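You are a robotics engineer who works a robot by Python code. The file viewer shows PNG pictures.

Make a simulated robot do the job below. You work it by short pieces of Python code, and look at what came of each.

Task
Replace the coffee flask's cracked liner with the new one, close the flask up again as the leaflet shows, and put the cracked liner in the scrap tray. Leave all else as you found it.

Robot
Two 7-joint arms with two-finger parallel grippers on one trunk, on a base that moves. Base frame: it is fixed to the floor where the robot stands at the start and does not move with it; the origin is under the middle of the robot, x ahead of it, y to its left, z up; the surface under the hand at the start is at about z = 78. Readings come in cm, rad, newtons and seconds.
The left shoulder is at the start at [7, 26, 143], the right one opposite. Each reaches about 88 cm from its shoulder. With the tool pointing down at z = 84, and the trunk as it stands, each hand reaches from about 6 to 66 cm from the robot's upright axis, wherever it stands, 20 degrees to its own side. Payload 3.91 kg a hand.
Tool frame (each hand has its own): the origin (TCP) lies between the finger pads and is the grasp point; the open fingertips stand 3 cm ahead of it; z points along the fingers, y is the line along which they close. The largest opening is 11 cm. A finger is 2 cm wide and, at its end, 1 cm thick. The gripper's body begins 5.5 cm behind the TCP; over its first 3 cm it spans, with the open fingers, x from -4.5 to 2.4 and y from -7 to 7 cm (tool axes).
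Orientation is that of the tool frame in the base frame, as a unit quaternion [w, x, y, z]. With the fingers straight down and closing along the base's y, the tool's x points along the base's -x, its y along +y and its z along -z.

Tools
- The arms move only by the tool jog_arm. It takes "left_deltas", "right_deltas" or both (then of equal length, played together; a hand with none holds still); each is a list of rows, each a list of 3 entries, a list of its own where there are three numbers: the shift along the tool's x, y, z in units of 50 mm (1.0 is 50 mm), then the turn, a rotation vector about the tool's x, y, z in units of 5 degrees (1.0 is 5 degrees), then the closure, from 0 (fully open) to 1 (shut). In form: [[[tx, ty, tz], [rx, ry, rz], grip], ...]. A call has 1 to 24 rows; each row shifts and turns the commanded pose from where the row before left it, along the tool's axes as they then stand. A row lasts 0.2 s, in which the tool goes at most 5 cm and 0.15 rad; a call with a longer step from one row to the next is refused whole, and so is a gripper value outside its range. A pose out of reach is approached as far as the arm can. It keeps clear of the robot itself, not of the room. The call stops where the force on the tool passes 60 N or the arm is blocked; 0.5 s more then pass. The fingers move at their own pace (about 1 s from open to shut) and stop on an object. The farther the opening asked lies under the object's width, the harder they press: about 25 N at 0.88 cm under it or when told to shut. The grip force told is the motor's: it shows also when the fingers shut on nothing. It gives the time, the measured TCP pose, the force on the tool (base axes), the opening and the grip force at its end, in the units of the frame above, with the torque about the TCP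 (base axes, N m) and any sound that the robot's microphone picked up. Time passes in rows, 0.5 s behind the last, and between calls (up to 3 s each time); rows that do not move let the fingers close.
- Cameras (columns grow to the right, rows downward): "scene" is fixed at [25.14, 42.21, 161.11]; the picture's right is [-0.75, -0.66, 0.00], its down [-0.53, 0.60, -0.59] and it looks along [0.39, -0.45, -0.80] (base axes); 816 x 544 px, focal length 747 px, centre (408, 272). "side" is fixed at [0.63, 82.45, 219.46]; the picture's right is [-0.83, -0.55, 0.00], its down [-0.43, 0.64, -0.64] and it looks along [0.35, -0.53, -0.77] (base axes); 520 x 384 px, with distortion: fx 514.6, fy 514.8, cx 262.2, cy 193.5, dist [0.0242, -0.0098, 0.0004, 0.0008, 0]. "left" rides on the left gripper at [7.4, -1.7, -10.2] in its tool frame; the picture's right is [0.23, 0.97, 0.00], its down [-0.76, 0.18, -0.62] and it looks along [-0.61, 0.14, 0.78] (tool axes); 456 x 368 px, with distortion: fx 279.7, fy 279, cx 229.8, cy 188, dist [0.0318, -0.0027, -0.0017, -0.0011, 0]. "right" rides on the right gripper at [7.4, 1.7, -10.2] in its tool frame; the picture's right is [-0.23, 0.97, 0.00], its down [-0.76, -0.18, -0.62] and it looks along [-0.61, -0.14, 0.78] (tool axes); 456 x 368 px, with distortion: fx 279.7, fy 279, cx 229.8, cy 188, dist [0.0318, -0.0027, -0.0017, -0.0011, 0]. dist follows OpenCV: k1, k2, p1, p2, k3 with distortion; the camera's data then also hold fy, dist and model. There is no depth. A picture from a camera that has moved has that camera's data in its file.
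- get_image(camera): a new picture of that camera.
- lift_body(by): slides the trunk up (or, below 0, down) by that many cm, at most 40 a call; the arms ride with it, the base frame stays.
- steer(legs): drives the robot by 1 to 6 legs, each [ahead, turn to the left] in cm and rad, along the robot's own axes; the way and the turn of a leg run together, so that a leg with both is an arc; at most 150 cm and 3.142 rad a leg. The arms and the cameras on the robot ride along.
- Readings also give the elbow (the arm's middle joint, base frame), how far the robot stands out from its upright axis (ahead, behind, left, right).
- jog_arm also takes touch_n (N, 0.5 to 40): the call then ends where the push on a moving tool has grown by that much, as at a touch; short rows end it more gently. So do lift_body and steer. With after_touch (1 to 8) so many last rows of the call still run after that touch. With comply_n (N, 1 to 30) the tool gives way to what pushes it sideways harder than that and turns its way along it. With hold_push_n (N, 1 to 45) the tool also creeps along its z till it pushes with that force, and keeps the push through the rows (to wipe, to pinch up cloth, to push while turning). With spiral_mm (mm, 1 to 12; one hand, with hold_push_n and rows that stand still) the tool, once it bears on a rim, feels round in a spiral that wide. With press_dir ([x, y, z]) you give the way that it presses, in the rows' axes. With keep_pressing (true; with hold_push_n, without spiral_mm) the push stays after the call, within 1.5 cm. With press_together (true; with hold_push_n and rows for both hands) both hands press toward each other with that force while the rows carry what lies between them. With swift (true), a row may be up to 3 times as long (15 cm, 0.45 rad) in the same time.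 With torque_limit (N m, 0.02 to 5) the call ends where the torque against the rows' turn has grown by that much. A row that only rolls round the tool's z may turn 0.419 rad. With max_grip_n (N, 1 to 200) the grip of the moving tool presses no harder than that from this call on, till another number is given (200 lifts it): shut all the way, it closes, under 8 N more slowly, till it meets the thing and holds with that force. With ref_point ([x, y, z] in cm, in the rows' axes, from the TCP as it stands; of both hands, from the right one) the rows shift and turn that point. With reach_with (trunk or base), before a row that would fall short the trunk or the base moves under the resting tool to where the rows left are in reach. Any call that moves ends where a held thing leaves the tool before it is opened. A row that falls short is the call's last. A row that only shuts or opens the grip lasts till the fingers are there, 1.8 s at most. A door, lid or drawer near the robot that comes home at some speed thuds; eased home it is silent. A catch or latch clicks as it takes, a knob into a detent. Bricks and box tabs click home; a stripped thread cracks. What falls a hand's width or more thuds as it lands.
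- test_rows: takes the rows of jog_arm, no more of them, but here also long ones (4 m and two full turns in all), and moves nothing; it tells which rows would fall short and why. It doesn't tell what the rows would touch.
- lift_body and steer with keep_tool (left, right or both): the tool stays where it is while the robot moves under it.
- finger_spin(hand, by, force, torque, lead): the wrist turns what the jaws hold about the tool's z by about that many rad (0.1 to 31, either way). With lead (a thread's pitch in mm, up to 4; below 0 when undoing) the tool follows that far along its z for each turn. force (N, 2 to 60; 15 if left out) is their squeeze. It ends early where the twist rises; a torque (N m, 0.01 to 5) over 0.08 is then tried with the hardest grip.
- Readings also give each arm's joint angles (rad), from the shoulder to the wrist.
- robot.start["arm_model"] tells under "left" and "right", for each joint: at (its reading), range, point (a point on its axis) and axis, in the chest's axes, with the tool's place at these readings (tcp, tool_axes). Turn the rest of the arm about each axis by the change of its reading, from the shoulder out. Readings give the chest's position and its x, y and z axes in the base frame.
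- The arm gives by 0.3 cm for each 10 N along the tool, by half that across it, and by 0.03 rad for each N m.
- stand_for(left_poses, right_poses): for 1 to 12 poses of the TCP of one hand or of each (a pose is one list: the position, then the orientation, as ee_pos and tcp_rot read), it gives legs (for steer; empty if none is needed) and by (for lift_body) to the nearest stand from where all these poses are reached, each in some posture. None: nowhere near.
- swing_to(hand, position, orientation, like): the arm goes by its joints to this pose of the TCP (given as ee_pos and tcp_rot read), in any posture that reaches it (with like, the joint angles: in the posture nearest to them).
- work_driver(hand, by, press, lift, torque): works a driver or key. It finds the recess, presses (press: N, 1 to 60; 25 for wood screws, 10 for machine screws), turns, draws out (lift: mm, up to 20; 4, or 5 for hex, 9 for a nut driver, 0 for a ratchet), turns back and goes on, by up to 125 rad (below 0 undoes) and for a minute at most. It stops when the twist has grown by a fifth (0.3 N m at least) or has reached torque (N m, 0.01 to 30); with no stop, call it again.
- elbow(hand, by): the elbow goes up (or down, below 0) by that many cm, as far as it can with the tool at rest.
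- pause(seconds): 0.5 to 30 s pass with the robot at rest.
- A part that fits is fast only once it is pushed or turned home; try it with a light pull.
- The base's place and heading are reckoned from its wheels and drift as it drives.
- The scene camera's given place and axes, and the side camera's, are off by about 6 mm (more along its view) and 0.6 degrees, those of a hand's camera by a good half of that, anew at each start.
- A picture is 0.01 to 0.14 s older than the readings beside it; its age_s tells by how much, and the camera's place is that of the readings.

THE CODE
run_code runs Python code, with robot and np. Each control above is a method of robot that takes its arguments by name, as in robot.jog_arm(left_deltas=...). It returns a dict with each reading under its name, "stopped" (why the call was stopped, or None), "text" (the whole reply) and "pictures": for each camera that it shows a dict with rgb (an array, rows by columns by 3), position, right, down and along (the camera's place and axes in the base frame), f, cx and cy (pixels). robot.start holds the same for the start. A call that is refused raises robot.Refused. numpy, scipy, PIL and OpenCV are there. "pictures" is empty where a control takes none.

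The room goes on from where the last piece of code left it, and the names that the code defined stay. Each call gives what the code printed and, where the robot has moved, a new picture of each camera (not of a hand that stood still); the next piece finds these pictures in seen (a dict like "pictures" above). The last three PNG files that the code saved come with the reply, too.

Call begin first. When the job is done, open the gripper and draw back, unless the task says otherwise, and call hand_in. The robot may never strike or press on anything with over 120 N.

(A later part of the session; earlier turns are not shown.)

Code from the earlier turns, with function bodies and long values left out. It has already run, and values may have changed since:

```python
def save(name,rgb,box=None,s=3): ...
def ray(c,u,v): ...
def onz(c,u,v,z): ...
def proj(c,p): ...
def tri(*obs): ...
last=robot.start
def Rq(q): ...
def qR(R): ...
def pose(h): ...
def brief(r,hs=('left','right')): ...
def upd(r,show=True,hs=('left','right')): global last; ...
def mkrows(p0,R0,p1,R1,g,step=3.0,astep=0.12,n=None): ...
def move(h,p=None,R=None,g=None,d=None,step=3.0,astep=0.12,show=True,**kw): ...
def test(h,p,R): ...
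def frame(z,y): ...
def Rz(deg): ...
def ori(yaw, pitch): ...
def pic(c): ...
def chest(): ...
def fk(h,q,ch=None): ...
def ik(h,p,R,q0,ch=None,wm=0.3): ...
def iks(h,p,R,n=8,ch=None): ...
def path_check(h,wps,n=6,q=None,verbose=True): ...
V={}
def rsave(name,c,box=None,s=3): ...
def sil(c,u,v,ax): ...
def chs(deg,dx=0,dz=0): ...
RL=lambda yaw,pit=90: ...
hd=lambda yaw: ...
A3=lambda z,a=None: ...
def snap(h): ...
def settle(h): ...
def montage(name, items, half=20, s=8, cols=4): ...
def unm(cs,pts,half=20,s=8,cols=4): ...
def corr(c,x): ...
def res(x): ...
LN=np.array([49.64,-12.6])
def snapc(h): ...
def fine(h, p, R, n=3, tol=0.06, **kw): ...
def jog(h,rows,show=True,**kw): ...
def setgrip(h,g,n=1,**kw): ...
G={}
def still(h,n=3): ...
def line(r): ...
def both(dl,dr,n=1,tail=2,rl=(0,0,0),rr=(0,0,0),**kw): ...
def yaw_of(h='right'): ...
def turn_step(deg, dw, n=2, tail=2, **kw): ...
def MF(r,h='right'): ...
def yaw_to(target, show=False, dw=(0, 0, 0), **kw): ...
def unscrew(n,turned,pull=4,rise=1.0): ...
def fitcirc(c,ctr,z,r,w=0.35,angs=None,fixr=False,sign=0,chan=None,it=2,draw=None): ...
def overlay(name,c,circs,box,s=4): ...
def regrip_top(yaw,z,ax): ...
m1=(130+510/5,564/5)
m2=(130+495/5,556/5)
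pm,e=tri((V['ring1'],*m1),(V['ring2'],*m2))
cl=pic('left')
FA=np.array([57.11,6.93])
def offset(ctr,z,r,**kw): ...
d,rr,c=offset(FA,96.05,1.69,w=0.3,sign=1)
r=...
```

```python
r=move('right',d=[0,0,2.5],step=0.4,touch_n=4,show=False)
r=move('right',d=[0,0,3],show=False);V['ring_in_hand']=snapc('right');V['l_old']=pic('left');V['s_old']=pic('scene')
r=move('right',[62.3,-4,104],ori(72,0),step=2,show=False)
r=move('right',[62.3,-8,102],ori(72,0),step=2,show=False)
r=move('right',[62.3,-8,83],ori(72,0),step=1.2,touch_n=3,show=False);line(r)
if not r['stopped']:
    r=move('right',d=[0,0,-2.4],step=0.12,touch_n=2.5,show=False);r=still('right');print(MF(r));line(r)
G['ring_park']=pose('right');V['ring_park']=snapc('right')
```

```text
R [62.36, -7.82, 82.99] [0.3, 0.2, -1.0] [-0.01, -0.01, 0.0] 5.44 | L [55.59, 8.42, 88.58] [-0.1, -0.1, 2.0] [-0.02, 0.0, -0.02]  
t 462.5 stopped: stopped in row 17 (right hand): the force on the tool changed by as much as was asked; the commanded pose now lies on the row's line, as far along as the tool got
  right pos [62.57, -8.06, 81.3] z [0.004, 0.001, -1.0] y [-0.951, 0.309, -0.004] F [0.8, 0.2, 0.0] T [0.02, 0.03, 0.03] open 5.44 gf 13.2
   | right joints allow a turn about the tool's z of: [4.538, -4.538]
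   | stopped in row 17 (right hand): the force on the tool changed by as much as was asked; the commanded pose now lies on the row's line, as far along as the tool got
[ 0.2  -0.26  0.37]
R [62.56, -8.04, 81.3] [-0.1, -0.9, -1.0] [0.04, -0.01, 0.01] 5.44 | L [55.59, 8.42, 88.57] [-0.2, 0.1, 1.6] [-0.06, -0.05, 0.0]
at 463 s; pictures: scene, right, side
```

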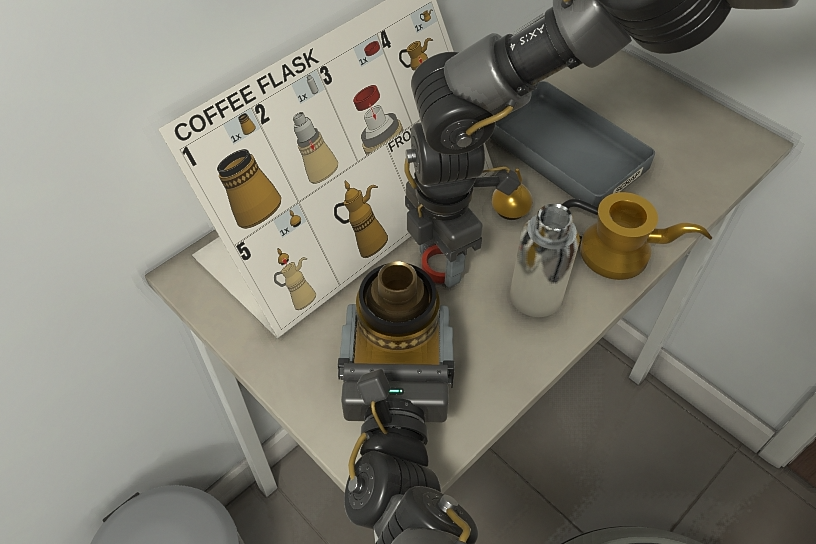

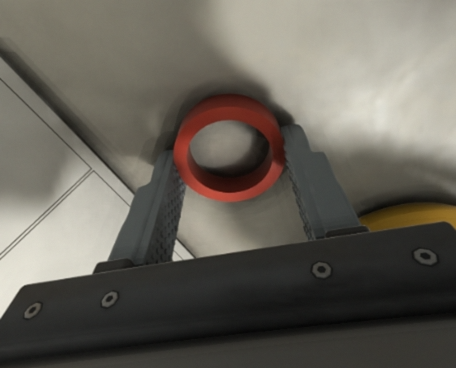

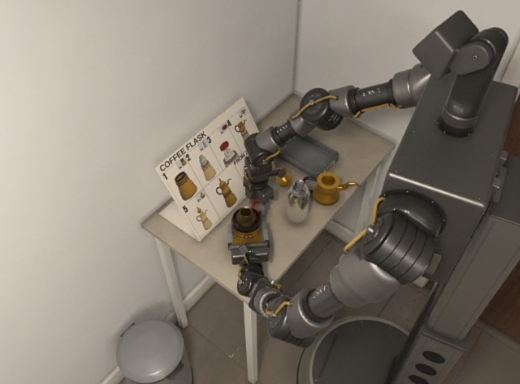

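```python
r=setgrip('right',0.46,2,show=False);r=setgrip('right',0.38,2,show=False)
r=move('right',d=[0,0,5],step=1,show=False);V['ring_table']=snapc('right')
r=move('right',[62.3,-7,103],ori(72,0),show=False)
r=move('right',A3(103),ori(72,0),g=0.48,show=False);still('right')
d,rr,c=offset(FA,95.9,1.70,w=0.3,sign=1);print(d,rr)
r=move('right',d=d+[0,0,-4.5],step=1,touch_n=3,show=False)
d,rr,c=offset(FA,95.9,1.70,w=0.3,sign=1);print(d,rr)
r=move('right',d=d+[0,0,96.95-last['right_ee_pos'][2]],step=0.4,touch_n=3,show=False);line(r)
d,rr,c=offset(FA,95.9,1.70,w=0.3,sign=1);print(d,rr)
```

```text
circle [57.2  7. ] r 1.69 n 60 med 0.002
[0.34 0.03 0.  ] 1.6920750891945842
circle [57.15  6.93] r 1.71 n 60 med 0.002
[0.09 0.05 0.  ] 1.7081028611938216
R [57.43, 7.02, 97.01] [-1.3, 0.2, -0.5] [-0.03, 0.0, -0.06] 5.73 | L [55.59, 8.42, 88.58] [-0.7, -0.6, 1.5] [-0.03, -0.03, -0.01]  
circle [57.19  6.93] r 1.71 n 60 med 0.002
[-0.24 -0.09  0.  ] 1.7092532300768453
at 474 s; pictures: scene, right, side
```

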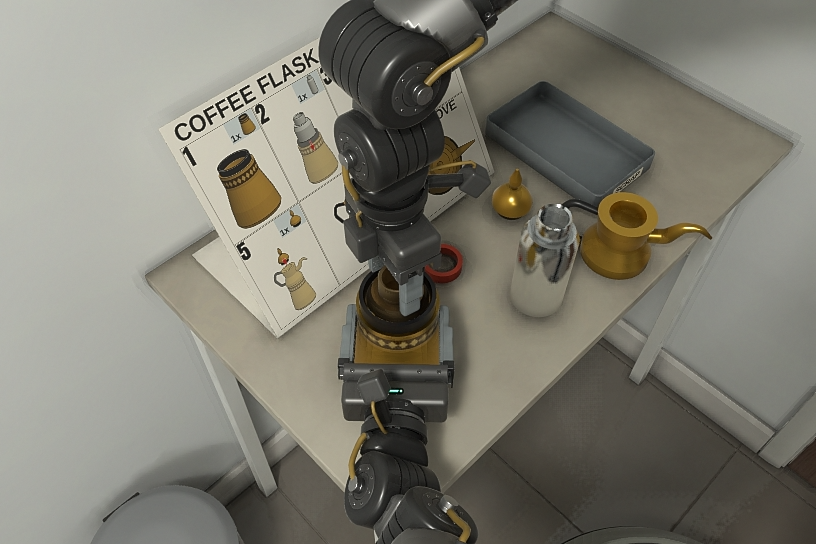

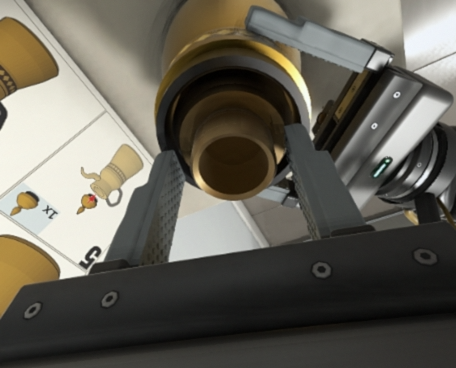

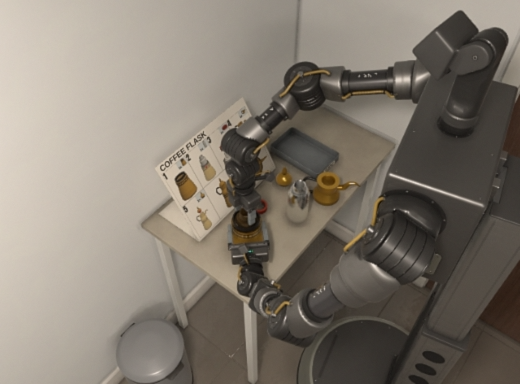

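```python
move('right',d=0.7*d,show=False)
d,rr,c=offset(FA,95.9,1.70,w=0.3,sign=1);print(d,rr)
r=setgrip('right',0.59,show=False);r=setgrip('right',1.0,4,show=False,max_grip_n=15);line(r);G['old_grasp']=pose('right');V['old_seated']=snapc('right')
for i in range(4):
    r=turn_step(0,[0,0,0.2],n=1,tail=3);print(MF(r),end=' ');line(r)
    if MF(r)[2]<-9: break
if MF(r)[2]>-6:
    r=move('right',d=[0,0,7],step=0.5,touch_n=4,show=False);line(r)
```

```text
circle [57.06  7.2 ] r 1.73 n 60 med 0.001
[-0.15  0.03  0.  ] 1.7271649616218037
R [57.21, 7.16, 96.97] [0.8, 0.5, 0.4] [0.02, 0.0, -0.01] 4.13 | L [55.59, 8.43, 88.58] [-0.9, 0.0, 2.1] [-0.03, -0.03, -0.03]  
[ 0.21 -0.06 -1.06] R [57.12, 7.14, 97.06] [0.5, -0.4, -1.1] [0.02, 0.02, -0.03] 4.13 | L [55.59, 8.43, 88.58] [-0.3, -0.5, 3.2] [0.02, -0.01, -0.03]  
[-0.28  0.07 -1.8 ] R [57.06, 7.1, 97.26] [0.2, 0.2, -1.6] [0.05, 0.01, -0.05] 4.13 | L [55.59, 8.43, 88.58] [-0.4, -0.3, 1.0] [-0.08, -0.03, -0.07]  
[ 0.23 -0.07 -1.83] R [57.02, 7.16, 97.42] [0.2, 0.5, -2.1] [0.02, 0.06, 0.01] 4.13 | L [55.59, 8.43, 88.58] [-0.3, -0.2, 0.8] [-0.02, -0.05, 0.0]  
[-0.29  0.16 -1.85] R [57.02, 7.02, 97.72] [0.4, 0.3, -1.7] [-0.02, 0.01, -0.02] 4.13 | L [55.59, 8.43, 88.58] [-1.4, 0.1, 1.7] [-0.03, -0.06, -0.1]  
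R [57.16, 7.11, 104.77] [-0.1, 0.0, -2.0] [-0.01, 0.02, 0.01] 4.13 | L [55.59, 8.42, 88.58] [-0.2, -0.2, 1.7] [0.0, -0.05, -0.13]
at 483 s; pictures: scene, right, left, side
```

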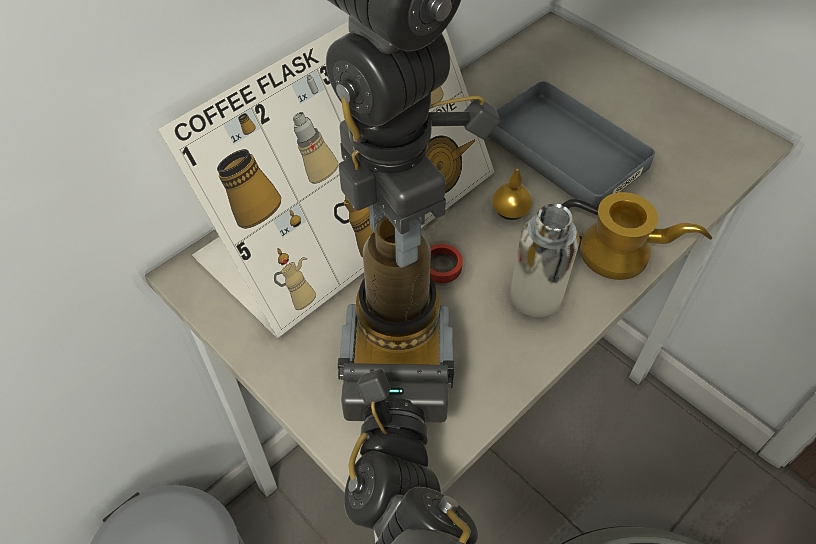

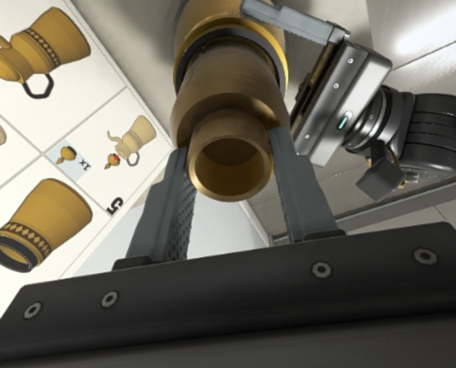

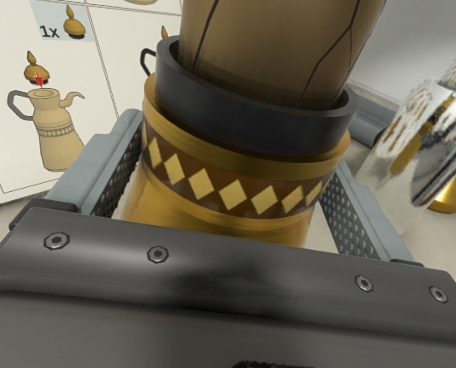

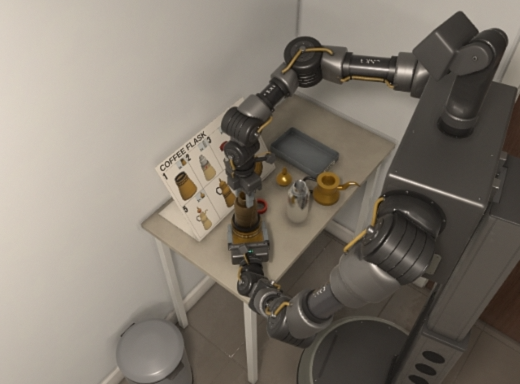

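```python
r=move('right',d=[0,0,9.5],step=0.6,touch_n=4,show=False);line(r)
V['l_empty']=pic('left');V['old_in_hand']=snapc('right')
rsave('a.png',pic('scene'),(320,130,480,380),4)
if not r['stopped']:
    path_check('right',[([61,-10,114],ori(72,0)),([62,-38.5,111],ori(85,0)),([62,-38.5,97],ori(85,0))])
    r=move('right',[61,-10,114],ori(72,0),step=1.5,show=False)
    r=move('right',[62,-30,112],ori(85,0),step=1.5,show=False)
    r=move('right',[62,-38.5,105],ori(85,0),step=1.5);print(last['right_elbow'])
```

```text
R [57.31, 7.07, 114.24] [-0.9, 1.0, -1.8] [0.02, -0.02, 0.01] 4.13 | L [55.59, 8.42, 88.58] [0.1, -0.8, 2.0] [-0.05, -0.02, -0.07]  
right [ 61. -10. 114.] [ 1.81  0.36 -2.09  1.69 -1.11  0.17  1.76] minmargin 0.36 err 0.00 elbow [ 52.31 -29.88 150.25]
right [ 62.  -38.5 111. ] [ 1.75  0.96 -2.09  1.59 -1.2   0.1   0.84] minmargin 0.27 err 0.00 elbow [ 43.12 -49.98 145.88]
right [ 62.  -38.5  97. ] [ 1.28  0.89 -1.82  1.32 -1.07 -0.06  0.66] minmargin 0.29 err 0.00 elbow [ 43.85 -47.97 135.02]
t 495.5 stopped: None
  right pos [61.91, -38.34, 105.07] z [0.003, -0.0, -1.0] y [-0.996, 0.088, -0.003] F [-0.4, 0.6, -1.5] T [0.0, 0.01, -0.02] open 4.13 gf 14.3
   | right joints allow a turn about the tool's z of: [2.269, -3.84]
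[44.34, -48.89, 142.93]
at 495 s; pictures: scene, right, left, side, a.png
```

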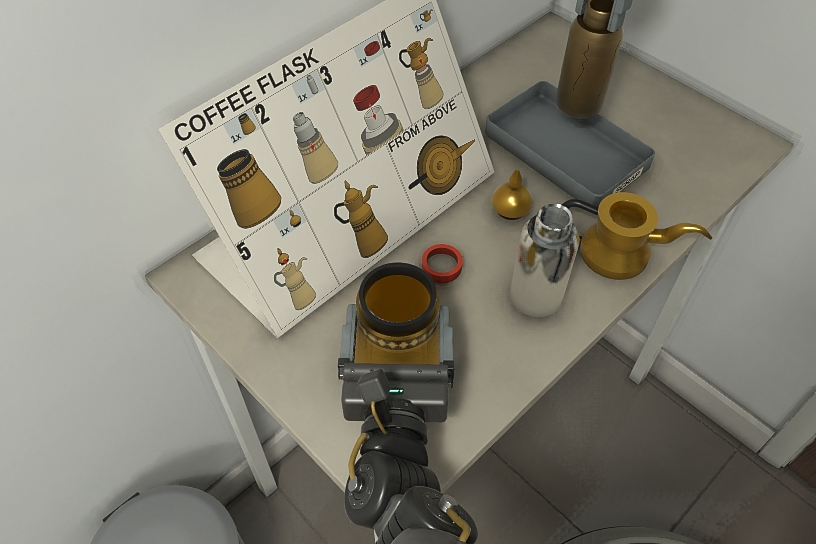

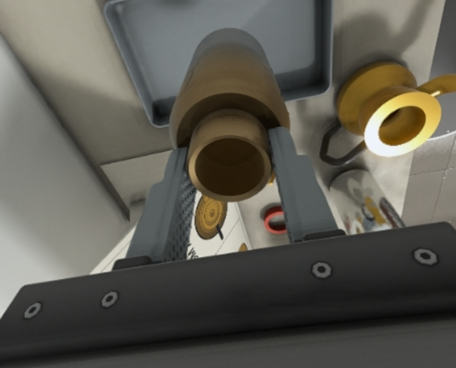

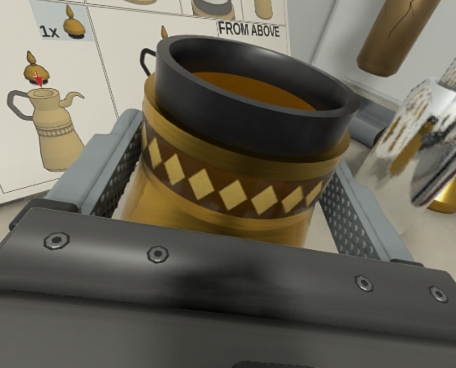

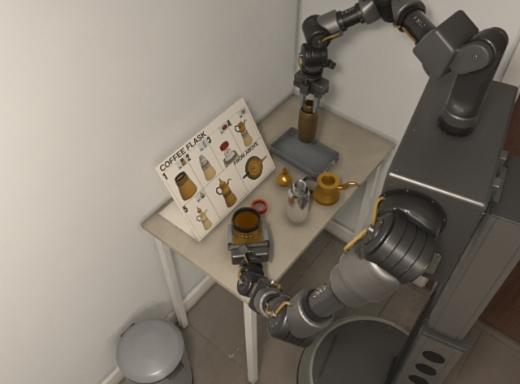

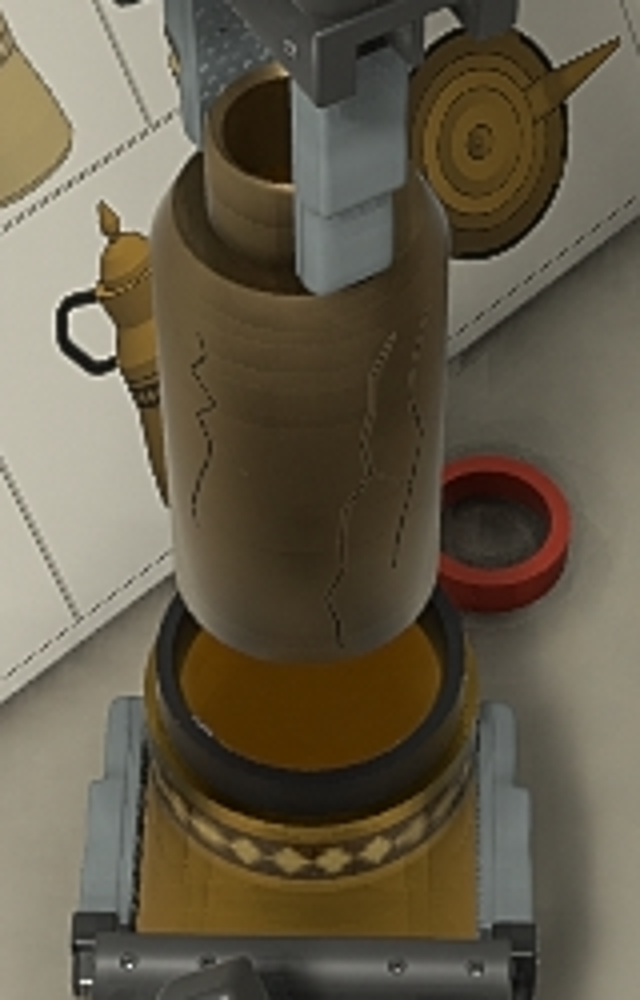

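```python
r=move('right',[63,-38.8,98.2],ori(85,0),step=1,touch_n=3,show=False);line(r)
r=move('right',d=[0,0,-2.8],step=0.12,touch_n=3.5,show=False);r=still('right');print(MF(r));line(r)
G['old_tray']=pose('right')
if MF(r)[2]<-0.8:
    r=turn_step(0,[0,0,-0.08],tail=3);print(MF(r));line(r)
```

```text
R [62.97, -38.63, 98.11] [-0.5, -0.6, -0.2] [0.0, 0.01, 0.02] 4.13 | L [55.59, 8.42, 88.59] [-1.3, -0.1, 2.2] [-0.03, 0.0, -0.02]  
t 503.0 stopped: stopped in row 19 (right hand): the force on the tool changed by as much as was asked; the commanded pose now lies on the row's line, as far along as the tool got
  right pos [63.17, -38.92, 96.19] z [0.003, -0.0, -1.0] y [-0.996, 0.088, -0.003] F [0.5, -0.4, -1.8] T [-0.01, 0.0, 0.02] open 4.13 gf 14.9
   | right joints allow a turn about the tool's z of: [2.443, -3.84]
   | stopped in row 19 (right hand): the force on the tool changed by as much as was asked; the commanded pose now lies on the row's line, as far along as the tool got
[ 0.26  0.14 -1.61]
R [63.16, -38.92, 96.2] [-0.8, 0.4, -1.4] [0.0, -0.02, 0.02] 4.13 | L [55.59, 8.41, 88.59] [-1.3, 0.1, 2.3] [0.01, -0.02, -0.09]  
[-0.19  0.3  -0.44]
R [63.17, -38.92, 96.19] [-0.6, 0.4, -0.2] [-0.03, 0.0, 0.02] 4.13 | L [55.59, 8.41, 88.59] [-0.8, -0.3, 1.7] [-0.03, -0.04, -0.03]
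at 505 s; pictures: scene, right, left, side
```

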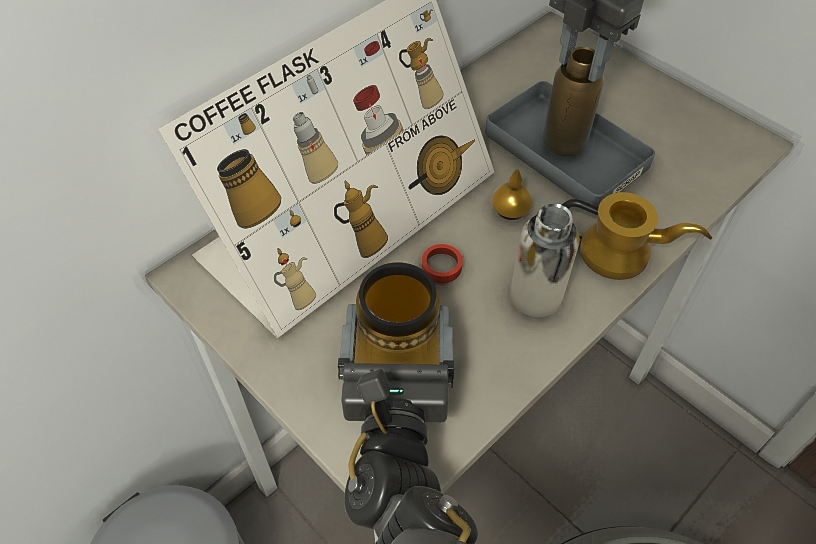

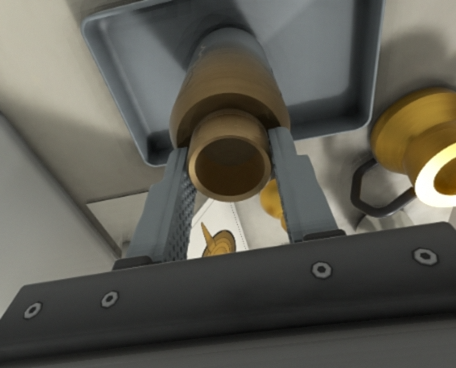

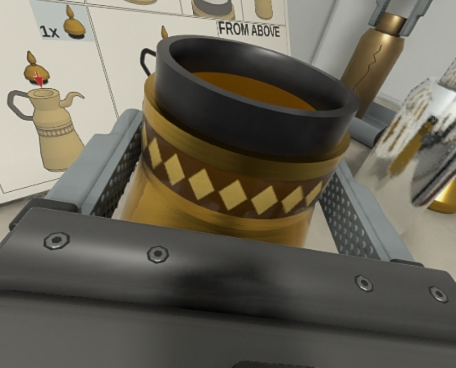

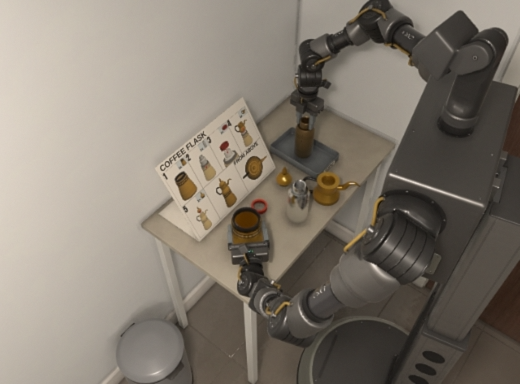

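```python
r=setgrip('right',0.59,2,show=False);r=setgrip('right',0.45,2,show=False)
r=move('right',d=[0,0,8],step=1,touch_n=3,show=False)
r=move('right',[58,-12,106],ori(80,0),show=False)
r=move('right',A3(106)+5.5*hd(72),ori(72,-12),show=False);still('right');c=V['inside']=snapc('right');print(c['position'])
rsave('a.png',c,(110,0,350,200),5)
r=move('right',A3(104),ori(72,0),show=False);still('right');c=V['collar']=snapc('right')
cc,rr=fitcirc(c,FA,92.9,3.75,w=0.25,angs=np.arange(-80,81,5)+72);cc2,rr2=fitcirc(c,FA,92.9,4.25,w=0.25,angs=np.arange(-80,81,5)+72)
overlay('b.png',c,[(cc,92.9,rr),(cc2,92.9,rr2)],(130,0,330,180),5)
r=move('right',np.r_[LN,103],ori(72,0),show=False);still('right');c=V['new1']=snapc('right')
overlay('c.png',c,[(LN,94.8,1.7),(LN,94.8,2.08)],(150,20,310,180),6)
```

```text
t 515.2 stopped: reach
  right pos [58.61, 11.11, 106.62] z [-0.058, -0.18, -0.982] y [-0.952, 0.305, 0.0] F [1.4, 0.6, 0.3] T [0.02, 0.01, 0.01] open 6.05 gf 0.1
   | right hand out of reach, approached as far as the arm can: row 9 (row 9: joint 2, 5 at its end (1 is at the shoulder); short by 1.0 cm and 0.017 rad)
   | right joints allow a turn about the tool's z of: [1.396, -4.712]
[ 55.37   6.53 117.95]
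circle [57.13  7.14] r 3.87 n 33 med 0.002
circle [57.13  7.16] r 4.31 n 32 med 0.005
at 521 s; pictures: scene, right, left, side, a.png, b.png, c.png
```

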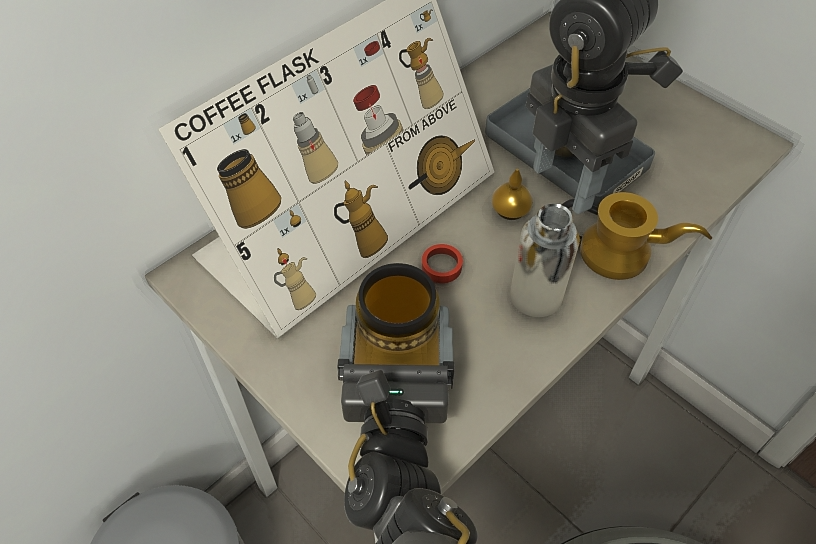

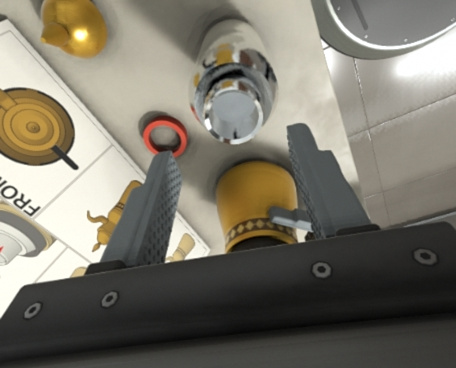

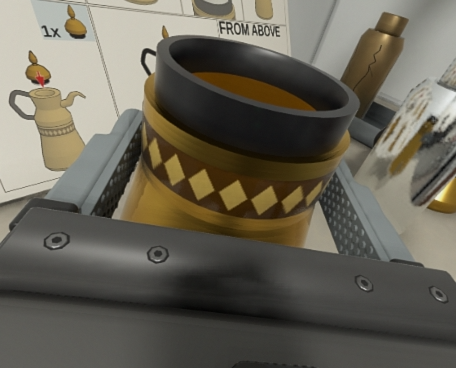

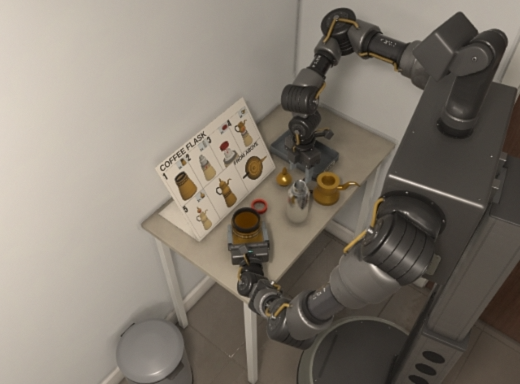

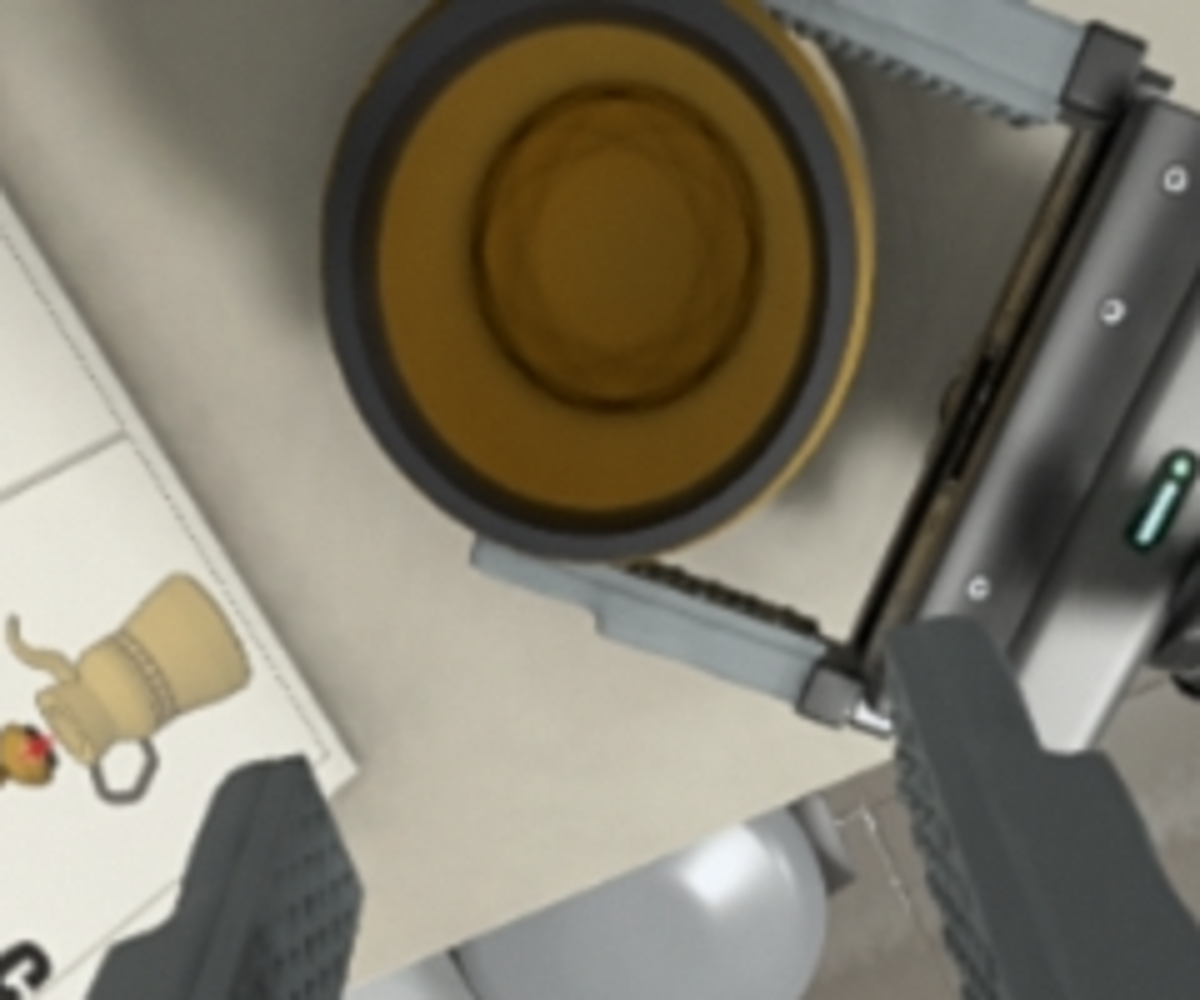

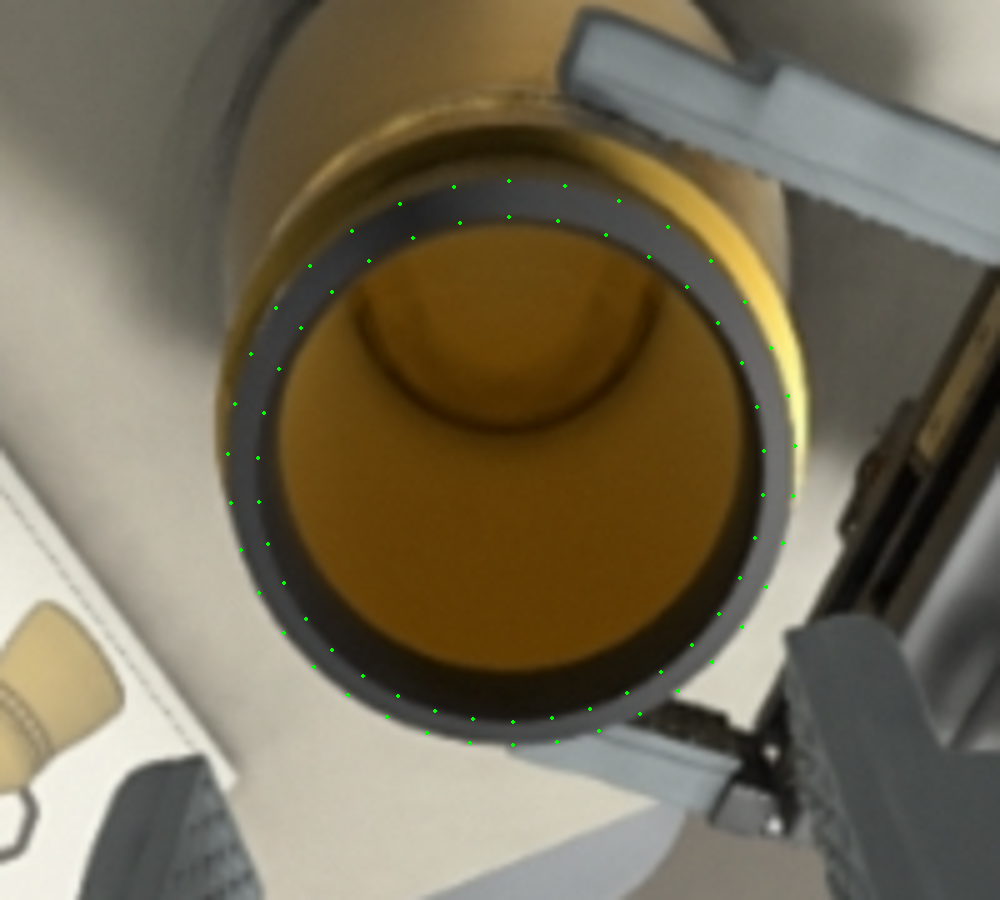

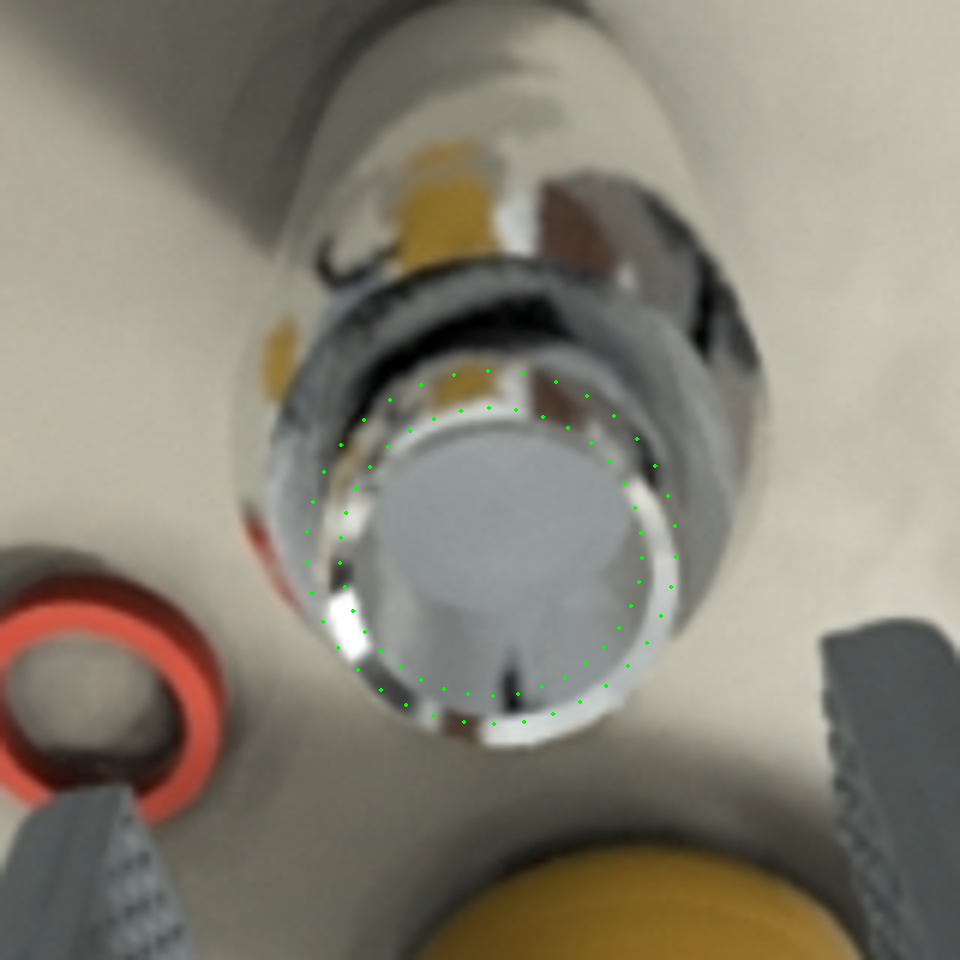

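```python
c=V['new1'];g0=onz(c,150+503/6,20+578/6,94.8)[:2];print(g0)
cc,rr=fitcirc(c,g0,94.8,1.7,w=0.18)
LN=cc
r=move('right',np.r_[LN,98.8],ori(72,0),step=1,show=False)
d,rr,c=offset(LN,94.8,1.7,w=0.22);print(d,rr)
r=move('right',d=0.7*d+[0,0,95.95-last['right_ee_pos'][2]],step=0.5,touch_n=3,show=False);line(r)
d,rr,c=offset(LN,94.8,1.7,w=0.22);print(d,rr)
overlay('a.png',c,[(pose('right')[0][:2]+d[:2],94.8,rr),(pose('right')[0][:2],94.8,2.08)],(130,60,330,240),5)
```

```text
[ 49.63 -12.35]
circle [ 49.67 -12.29] r 1.71 n 45 med 0.010
circle [ 49.65 -12.25] r 1.78 n 50 med 0.020
[0.09 0.09 0.  ] 1.7803247228057226
R [49.58, -12.34, 95.76] [0.2, -0.6, 0.2] [-0.04, 0.01, -0.01] 6.05 | L [55.64, 8.41, 88.58] [-1.8, 3.0, 1.1] [-0.01, -0.02, 0.02]  
circle [ 49.55 -12.3 ] r 1.77 n 54 med 0.022
[-0.03  0.04  0.  ] 1.7661306990380579
at 524 s; pictures: scene, right, left, side, a.png
```

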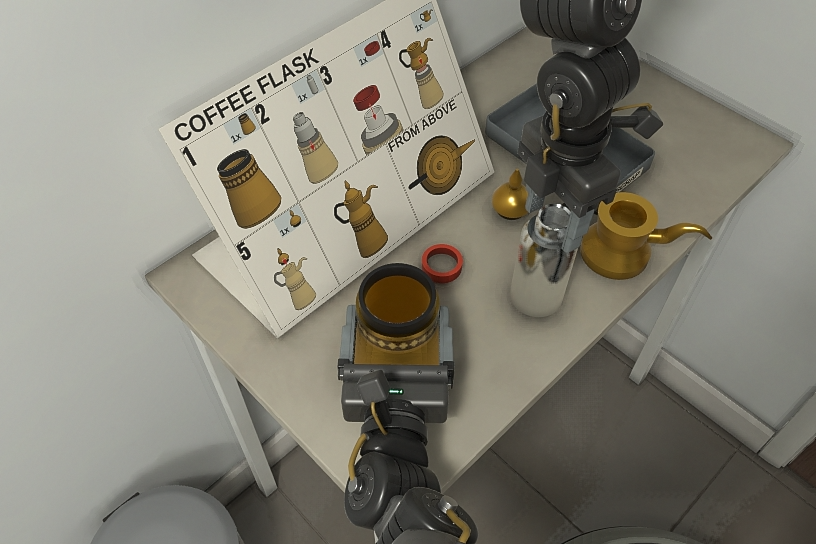

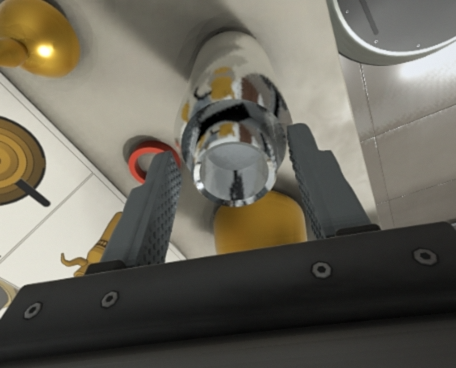

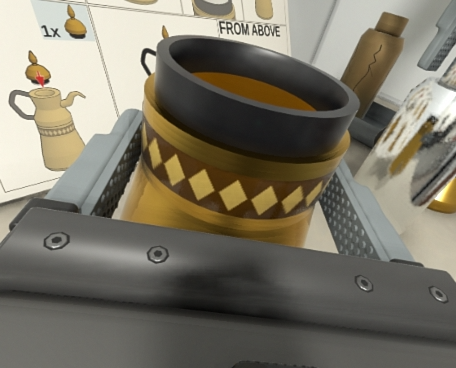

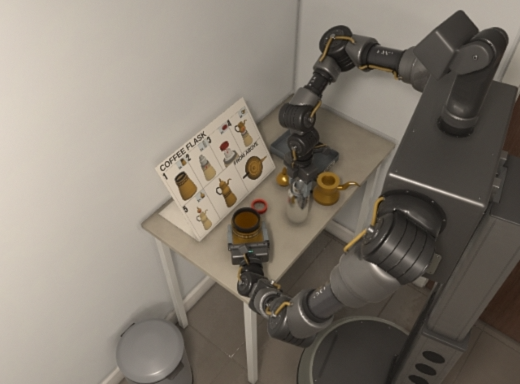

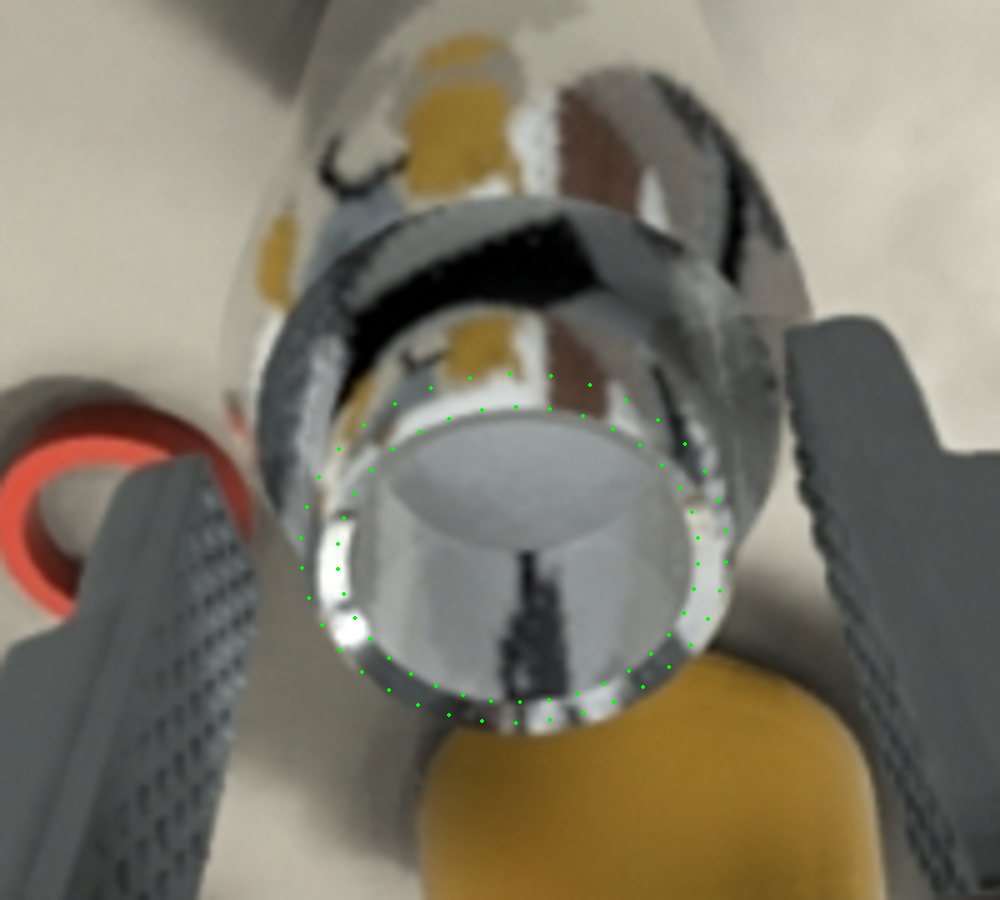

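```python
move('right',d=[-0.05,0.08,0.18],show=False)
r=setgrip('right',0.59,show=False);r=setgrip('right',1.0,4,show=False,max_grip_n=15);line(r);G['new_grasp']=pose('right')
r=move('right',d=[0,0,2],step=0.4,show=False);r=still('right');print(MF(r));line(r)
if MF(r)[2]<-1:
    r=move('right',d=[0,0,16],step=1.5,show=False)
    FA=np.array([57.13,7.08])
    r=move('right',A3(113),ori(72,0),step=1.5,show=False);r=still('right');line(r)
    c=V['new_over']=snapc('right');cl=pic('left')
    rsave('a.png',cl,(100,0,420,200),4);rsave('b.png',c,(130,0,330,210),5);rsave('c.png',pic('scene'),(320,130,480,380),4)
```

```text
R [49.61, -12.31, 96.05] [0.0, -0.1, -0.5] [0.02, 0.0, -0.02] 4.13 | L [55.64, 8.4, 88.58] [-0.4, 2.2, 0.8] [-0.06, 0.01, 0.04]  
[-0.03  0.08 -1.97]
R [49.68, -12.26, 97.86] [0.1, 0.0, -1.6] [0.01, 0.02, -0.03] 4.13 | L [55.65, 8.39, 88.58] [-1.7, 2.5, 0.7] [-0.04, 0.01, 0.04]  
R [57.06, 7.12, 113.17] [-0.1, -0.2, -1.1] [-0.01, 0.03, -0.01] 4.13 | L [55.65, 8.37, 88.58] [-1.8, 1.7, 1.3] [0.03, -0.02, -0.04]
at 536 s; pictures: scene, right, left, side, a.png, b.png, c.png
```

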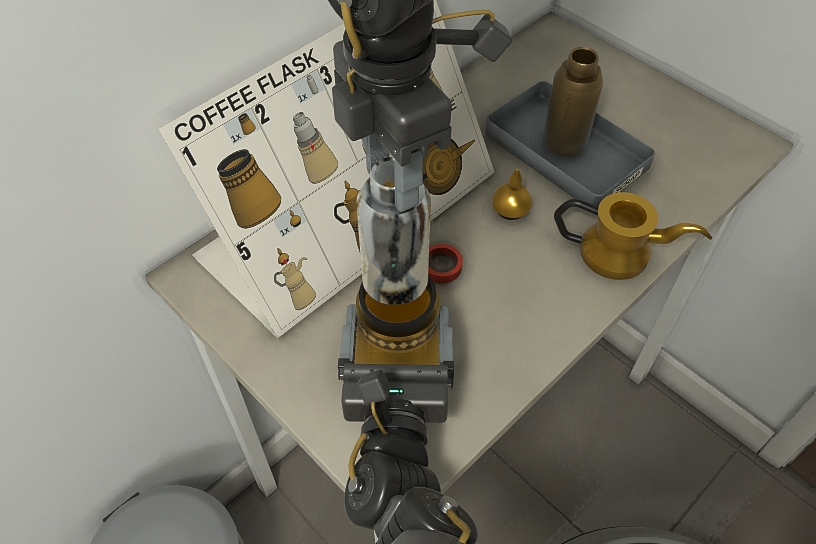

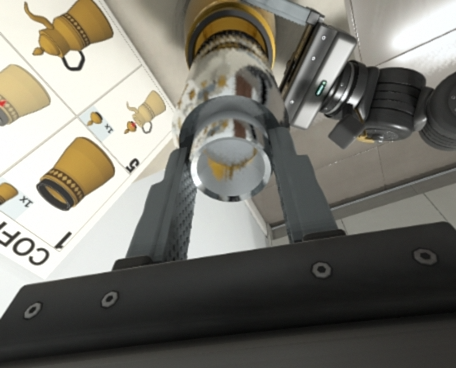

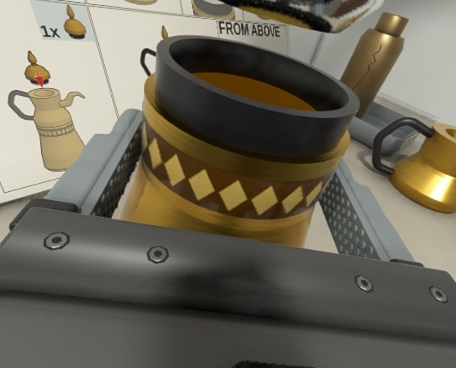

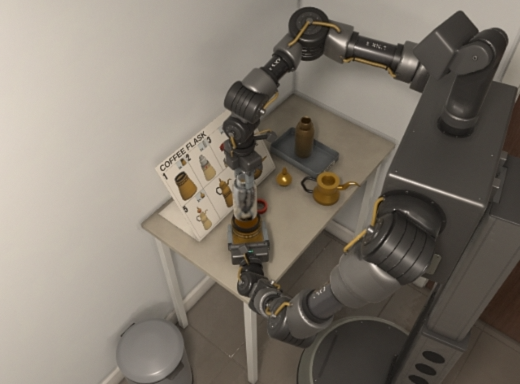

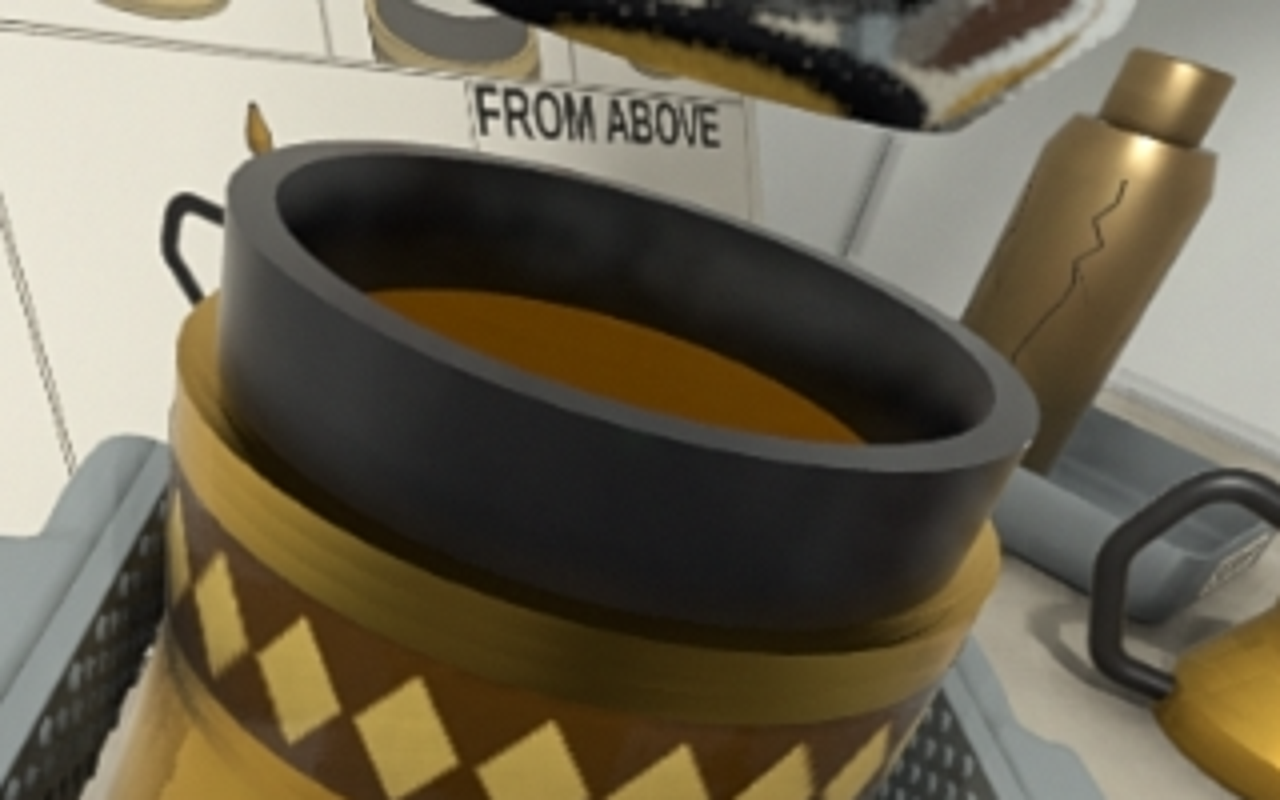

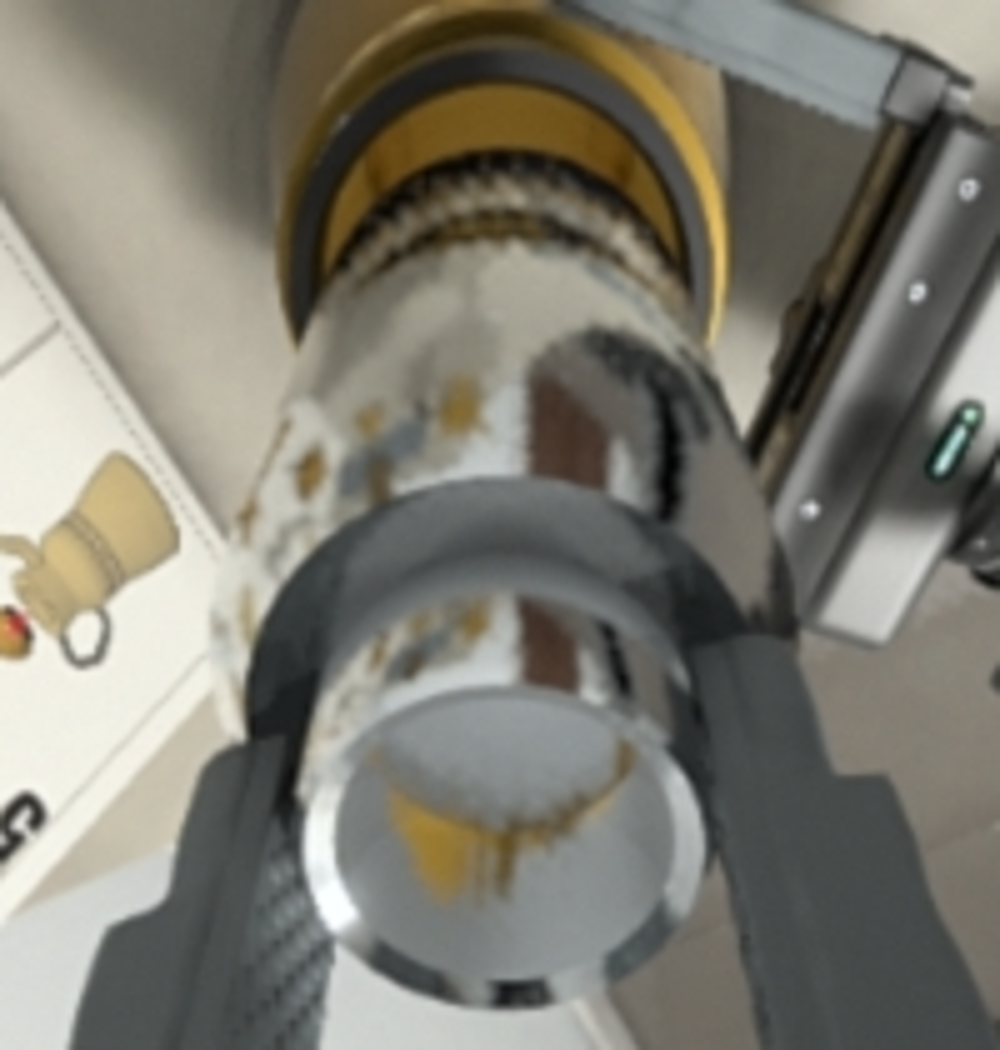

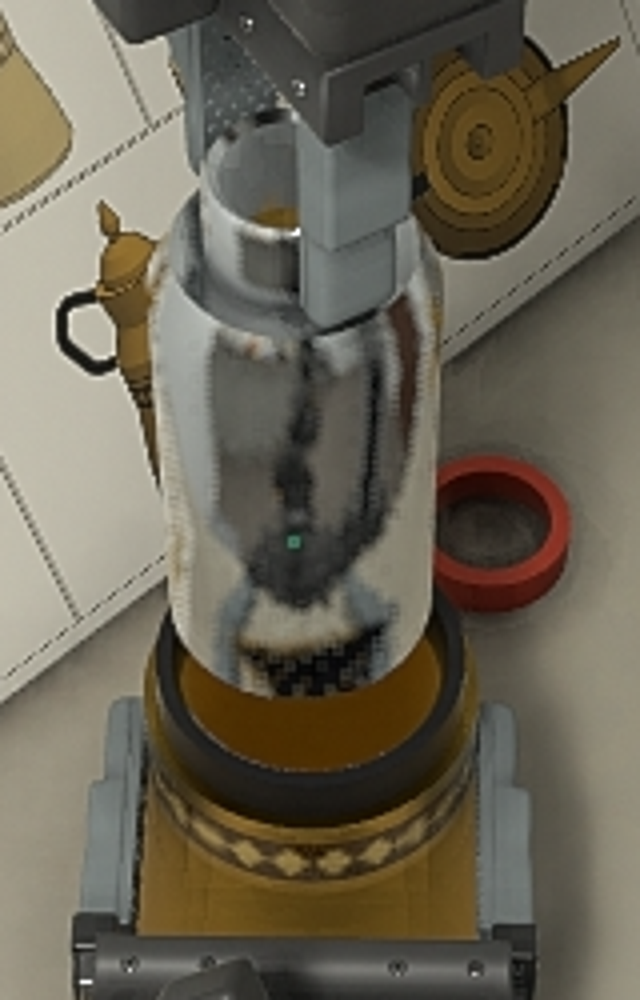

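```python
move('right',d=[-0.06,-0.13,0],show=False)
r=move('right',d=[0,0,-4.5],step=0.25,touch_n=3,show=False);line(r)
rsave('a.png',pic('left'),(100,0,420,200),4)
if not r['stopped']:
    r=move('right',d=[0,0,98.6-last['right_ee_pos'][2]],step=0.5,touch_n=3,show=False);line(r)
if not r['stopped']:
    r=move('right',d=[0,0,-2.4],step=0.1,touch_n=3.5,show=False);r=still('right');print(MF(r));line(r)
rsave('b.png',pic('left'),(100,0,420,200),4)
```

```text
R [56.9, 6.93, 108.55] [-0.4, -0.4, -1.8] [-0.02, 0.0, 0.02] 4.13 | L [55.66, 8.36, 88.58] [-0.6, 0.6, 0.6] [0.03, 0.0, -0.04]  
R [56.95, 7.03, 98.56] [1.2, -0.6, -2.1] [-0.09, -0.06, -0.02] 4.13 | L [55.66, 8.36, 88.58] [-1.7, 0.2, 1.3] [0.0, 0.01, -0.01]  
t 548.1 stopped: stopped in row 15 (right hand): the force on the tool changed by as much as was asked; the commanded pose now lies on the row's line, as far along as the tool got
  right pos [57.19, 7.2, 97.37] z [-0.003, 0.0, -1.0] y [-0.953, 0.304, 0.003] F [-0.7, 0.3, -1.8] T [-0.07, -0.04, 0.01] open 4.13 gf 13.9
   | right joints allow a turn about the tool's z of: [1.571, -5.061]
   | stopped in row 15 (right hand): the force on the tool changed by as much as was asked; the commanded pose now lies on the row's line, as far along as the tool got
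[ 0.34 -0.71 -1.89]
R [57.18, 7.2, 97.37] [0.2, -0.4, -2.3] [-0.06, -0.08, 0.0] 4.13 | L [55.66, 8.36, 88.58] [-0.9, 0.6, 0.9] [-0.06, -0.03, -0.03]
at 549 s; pictures: scene, right, left, side, a.png, b.png
```

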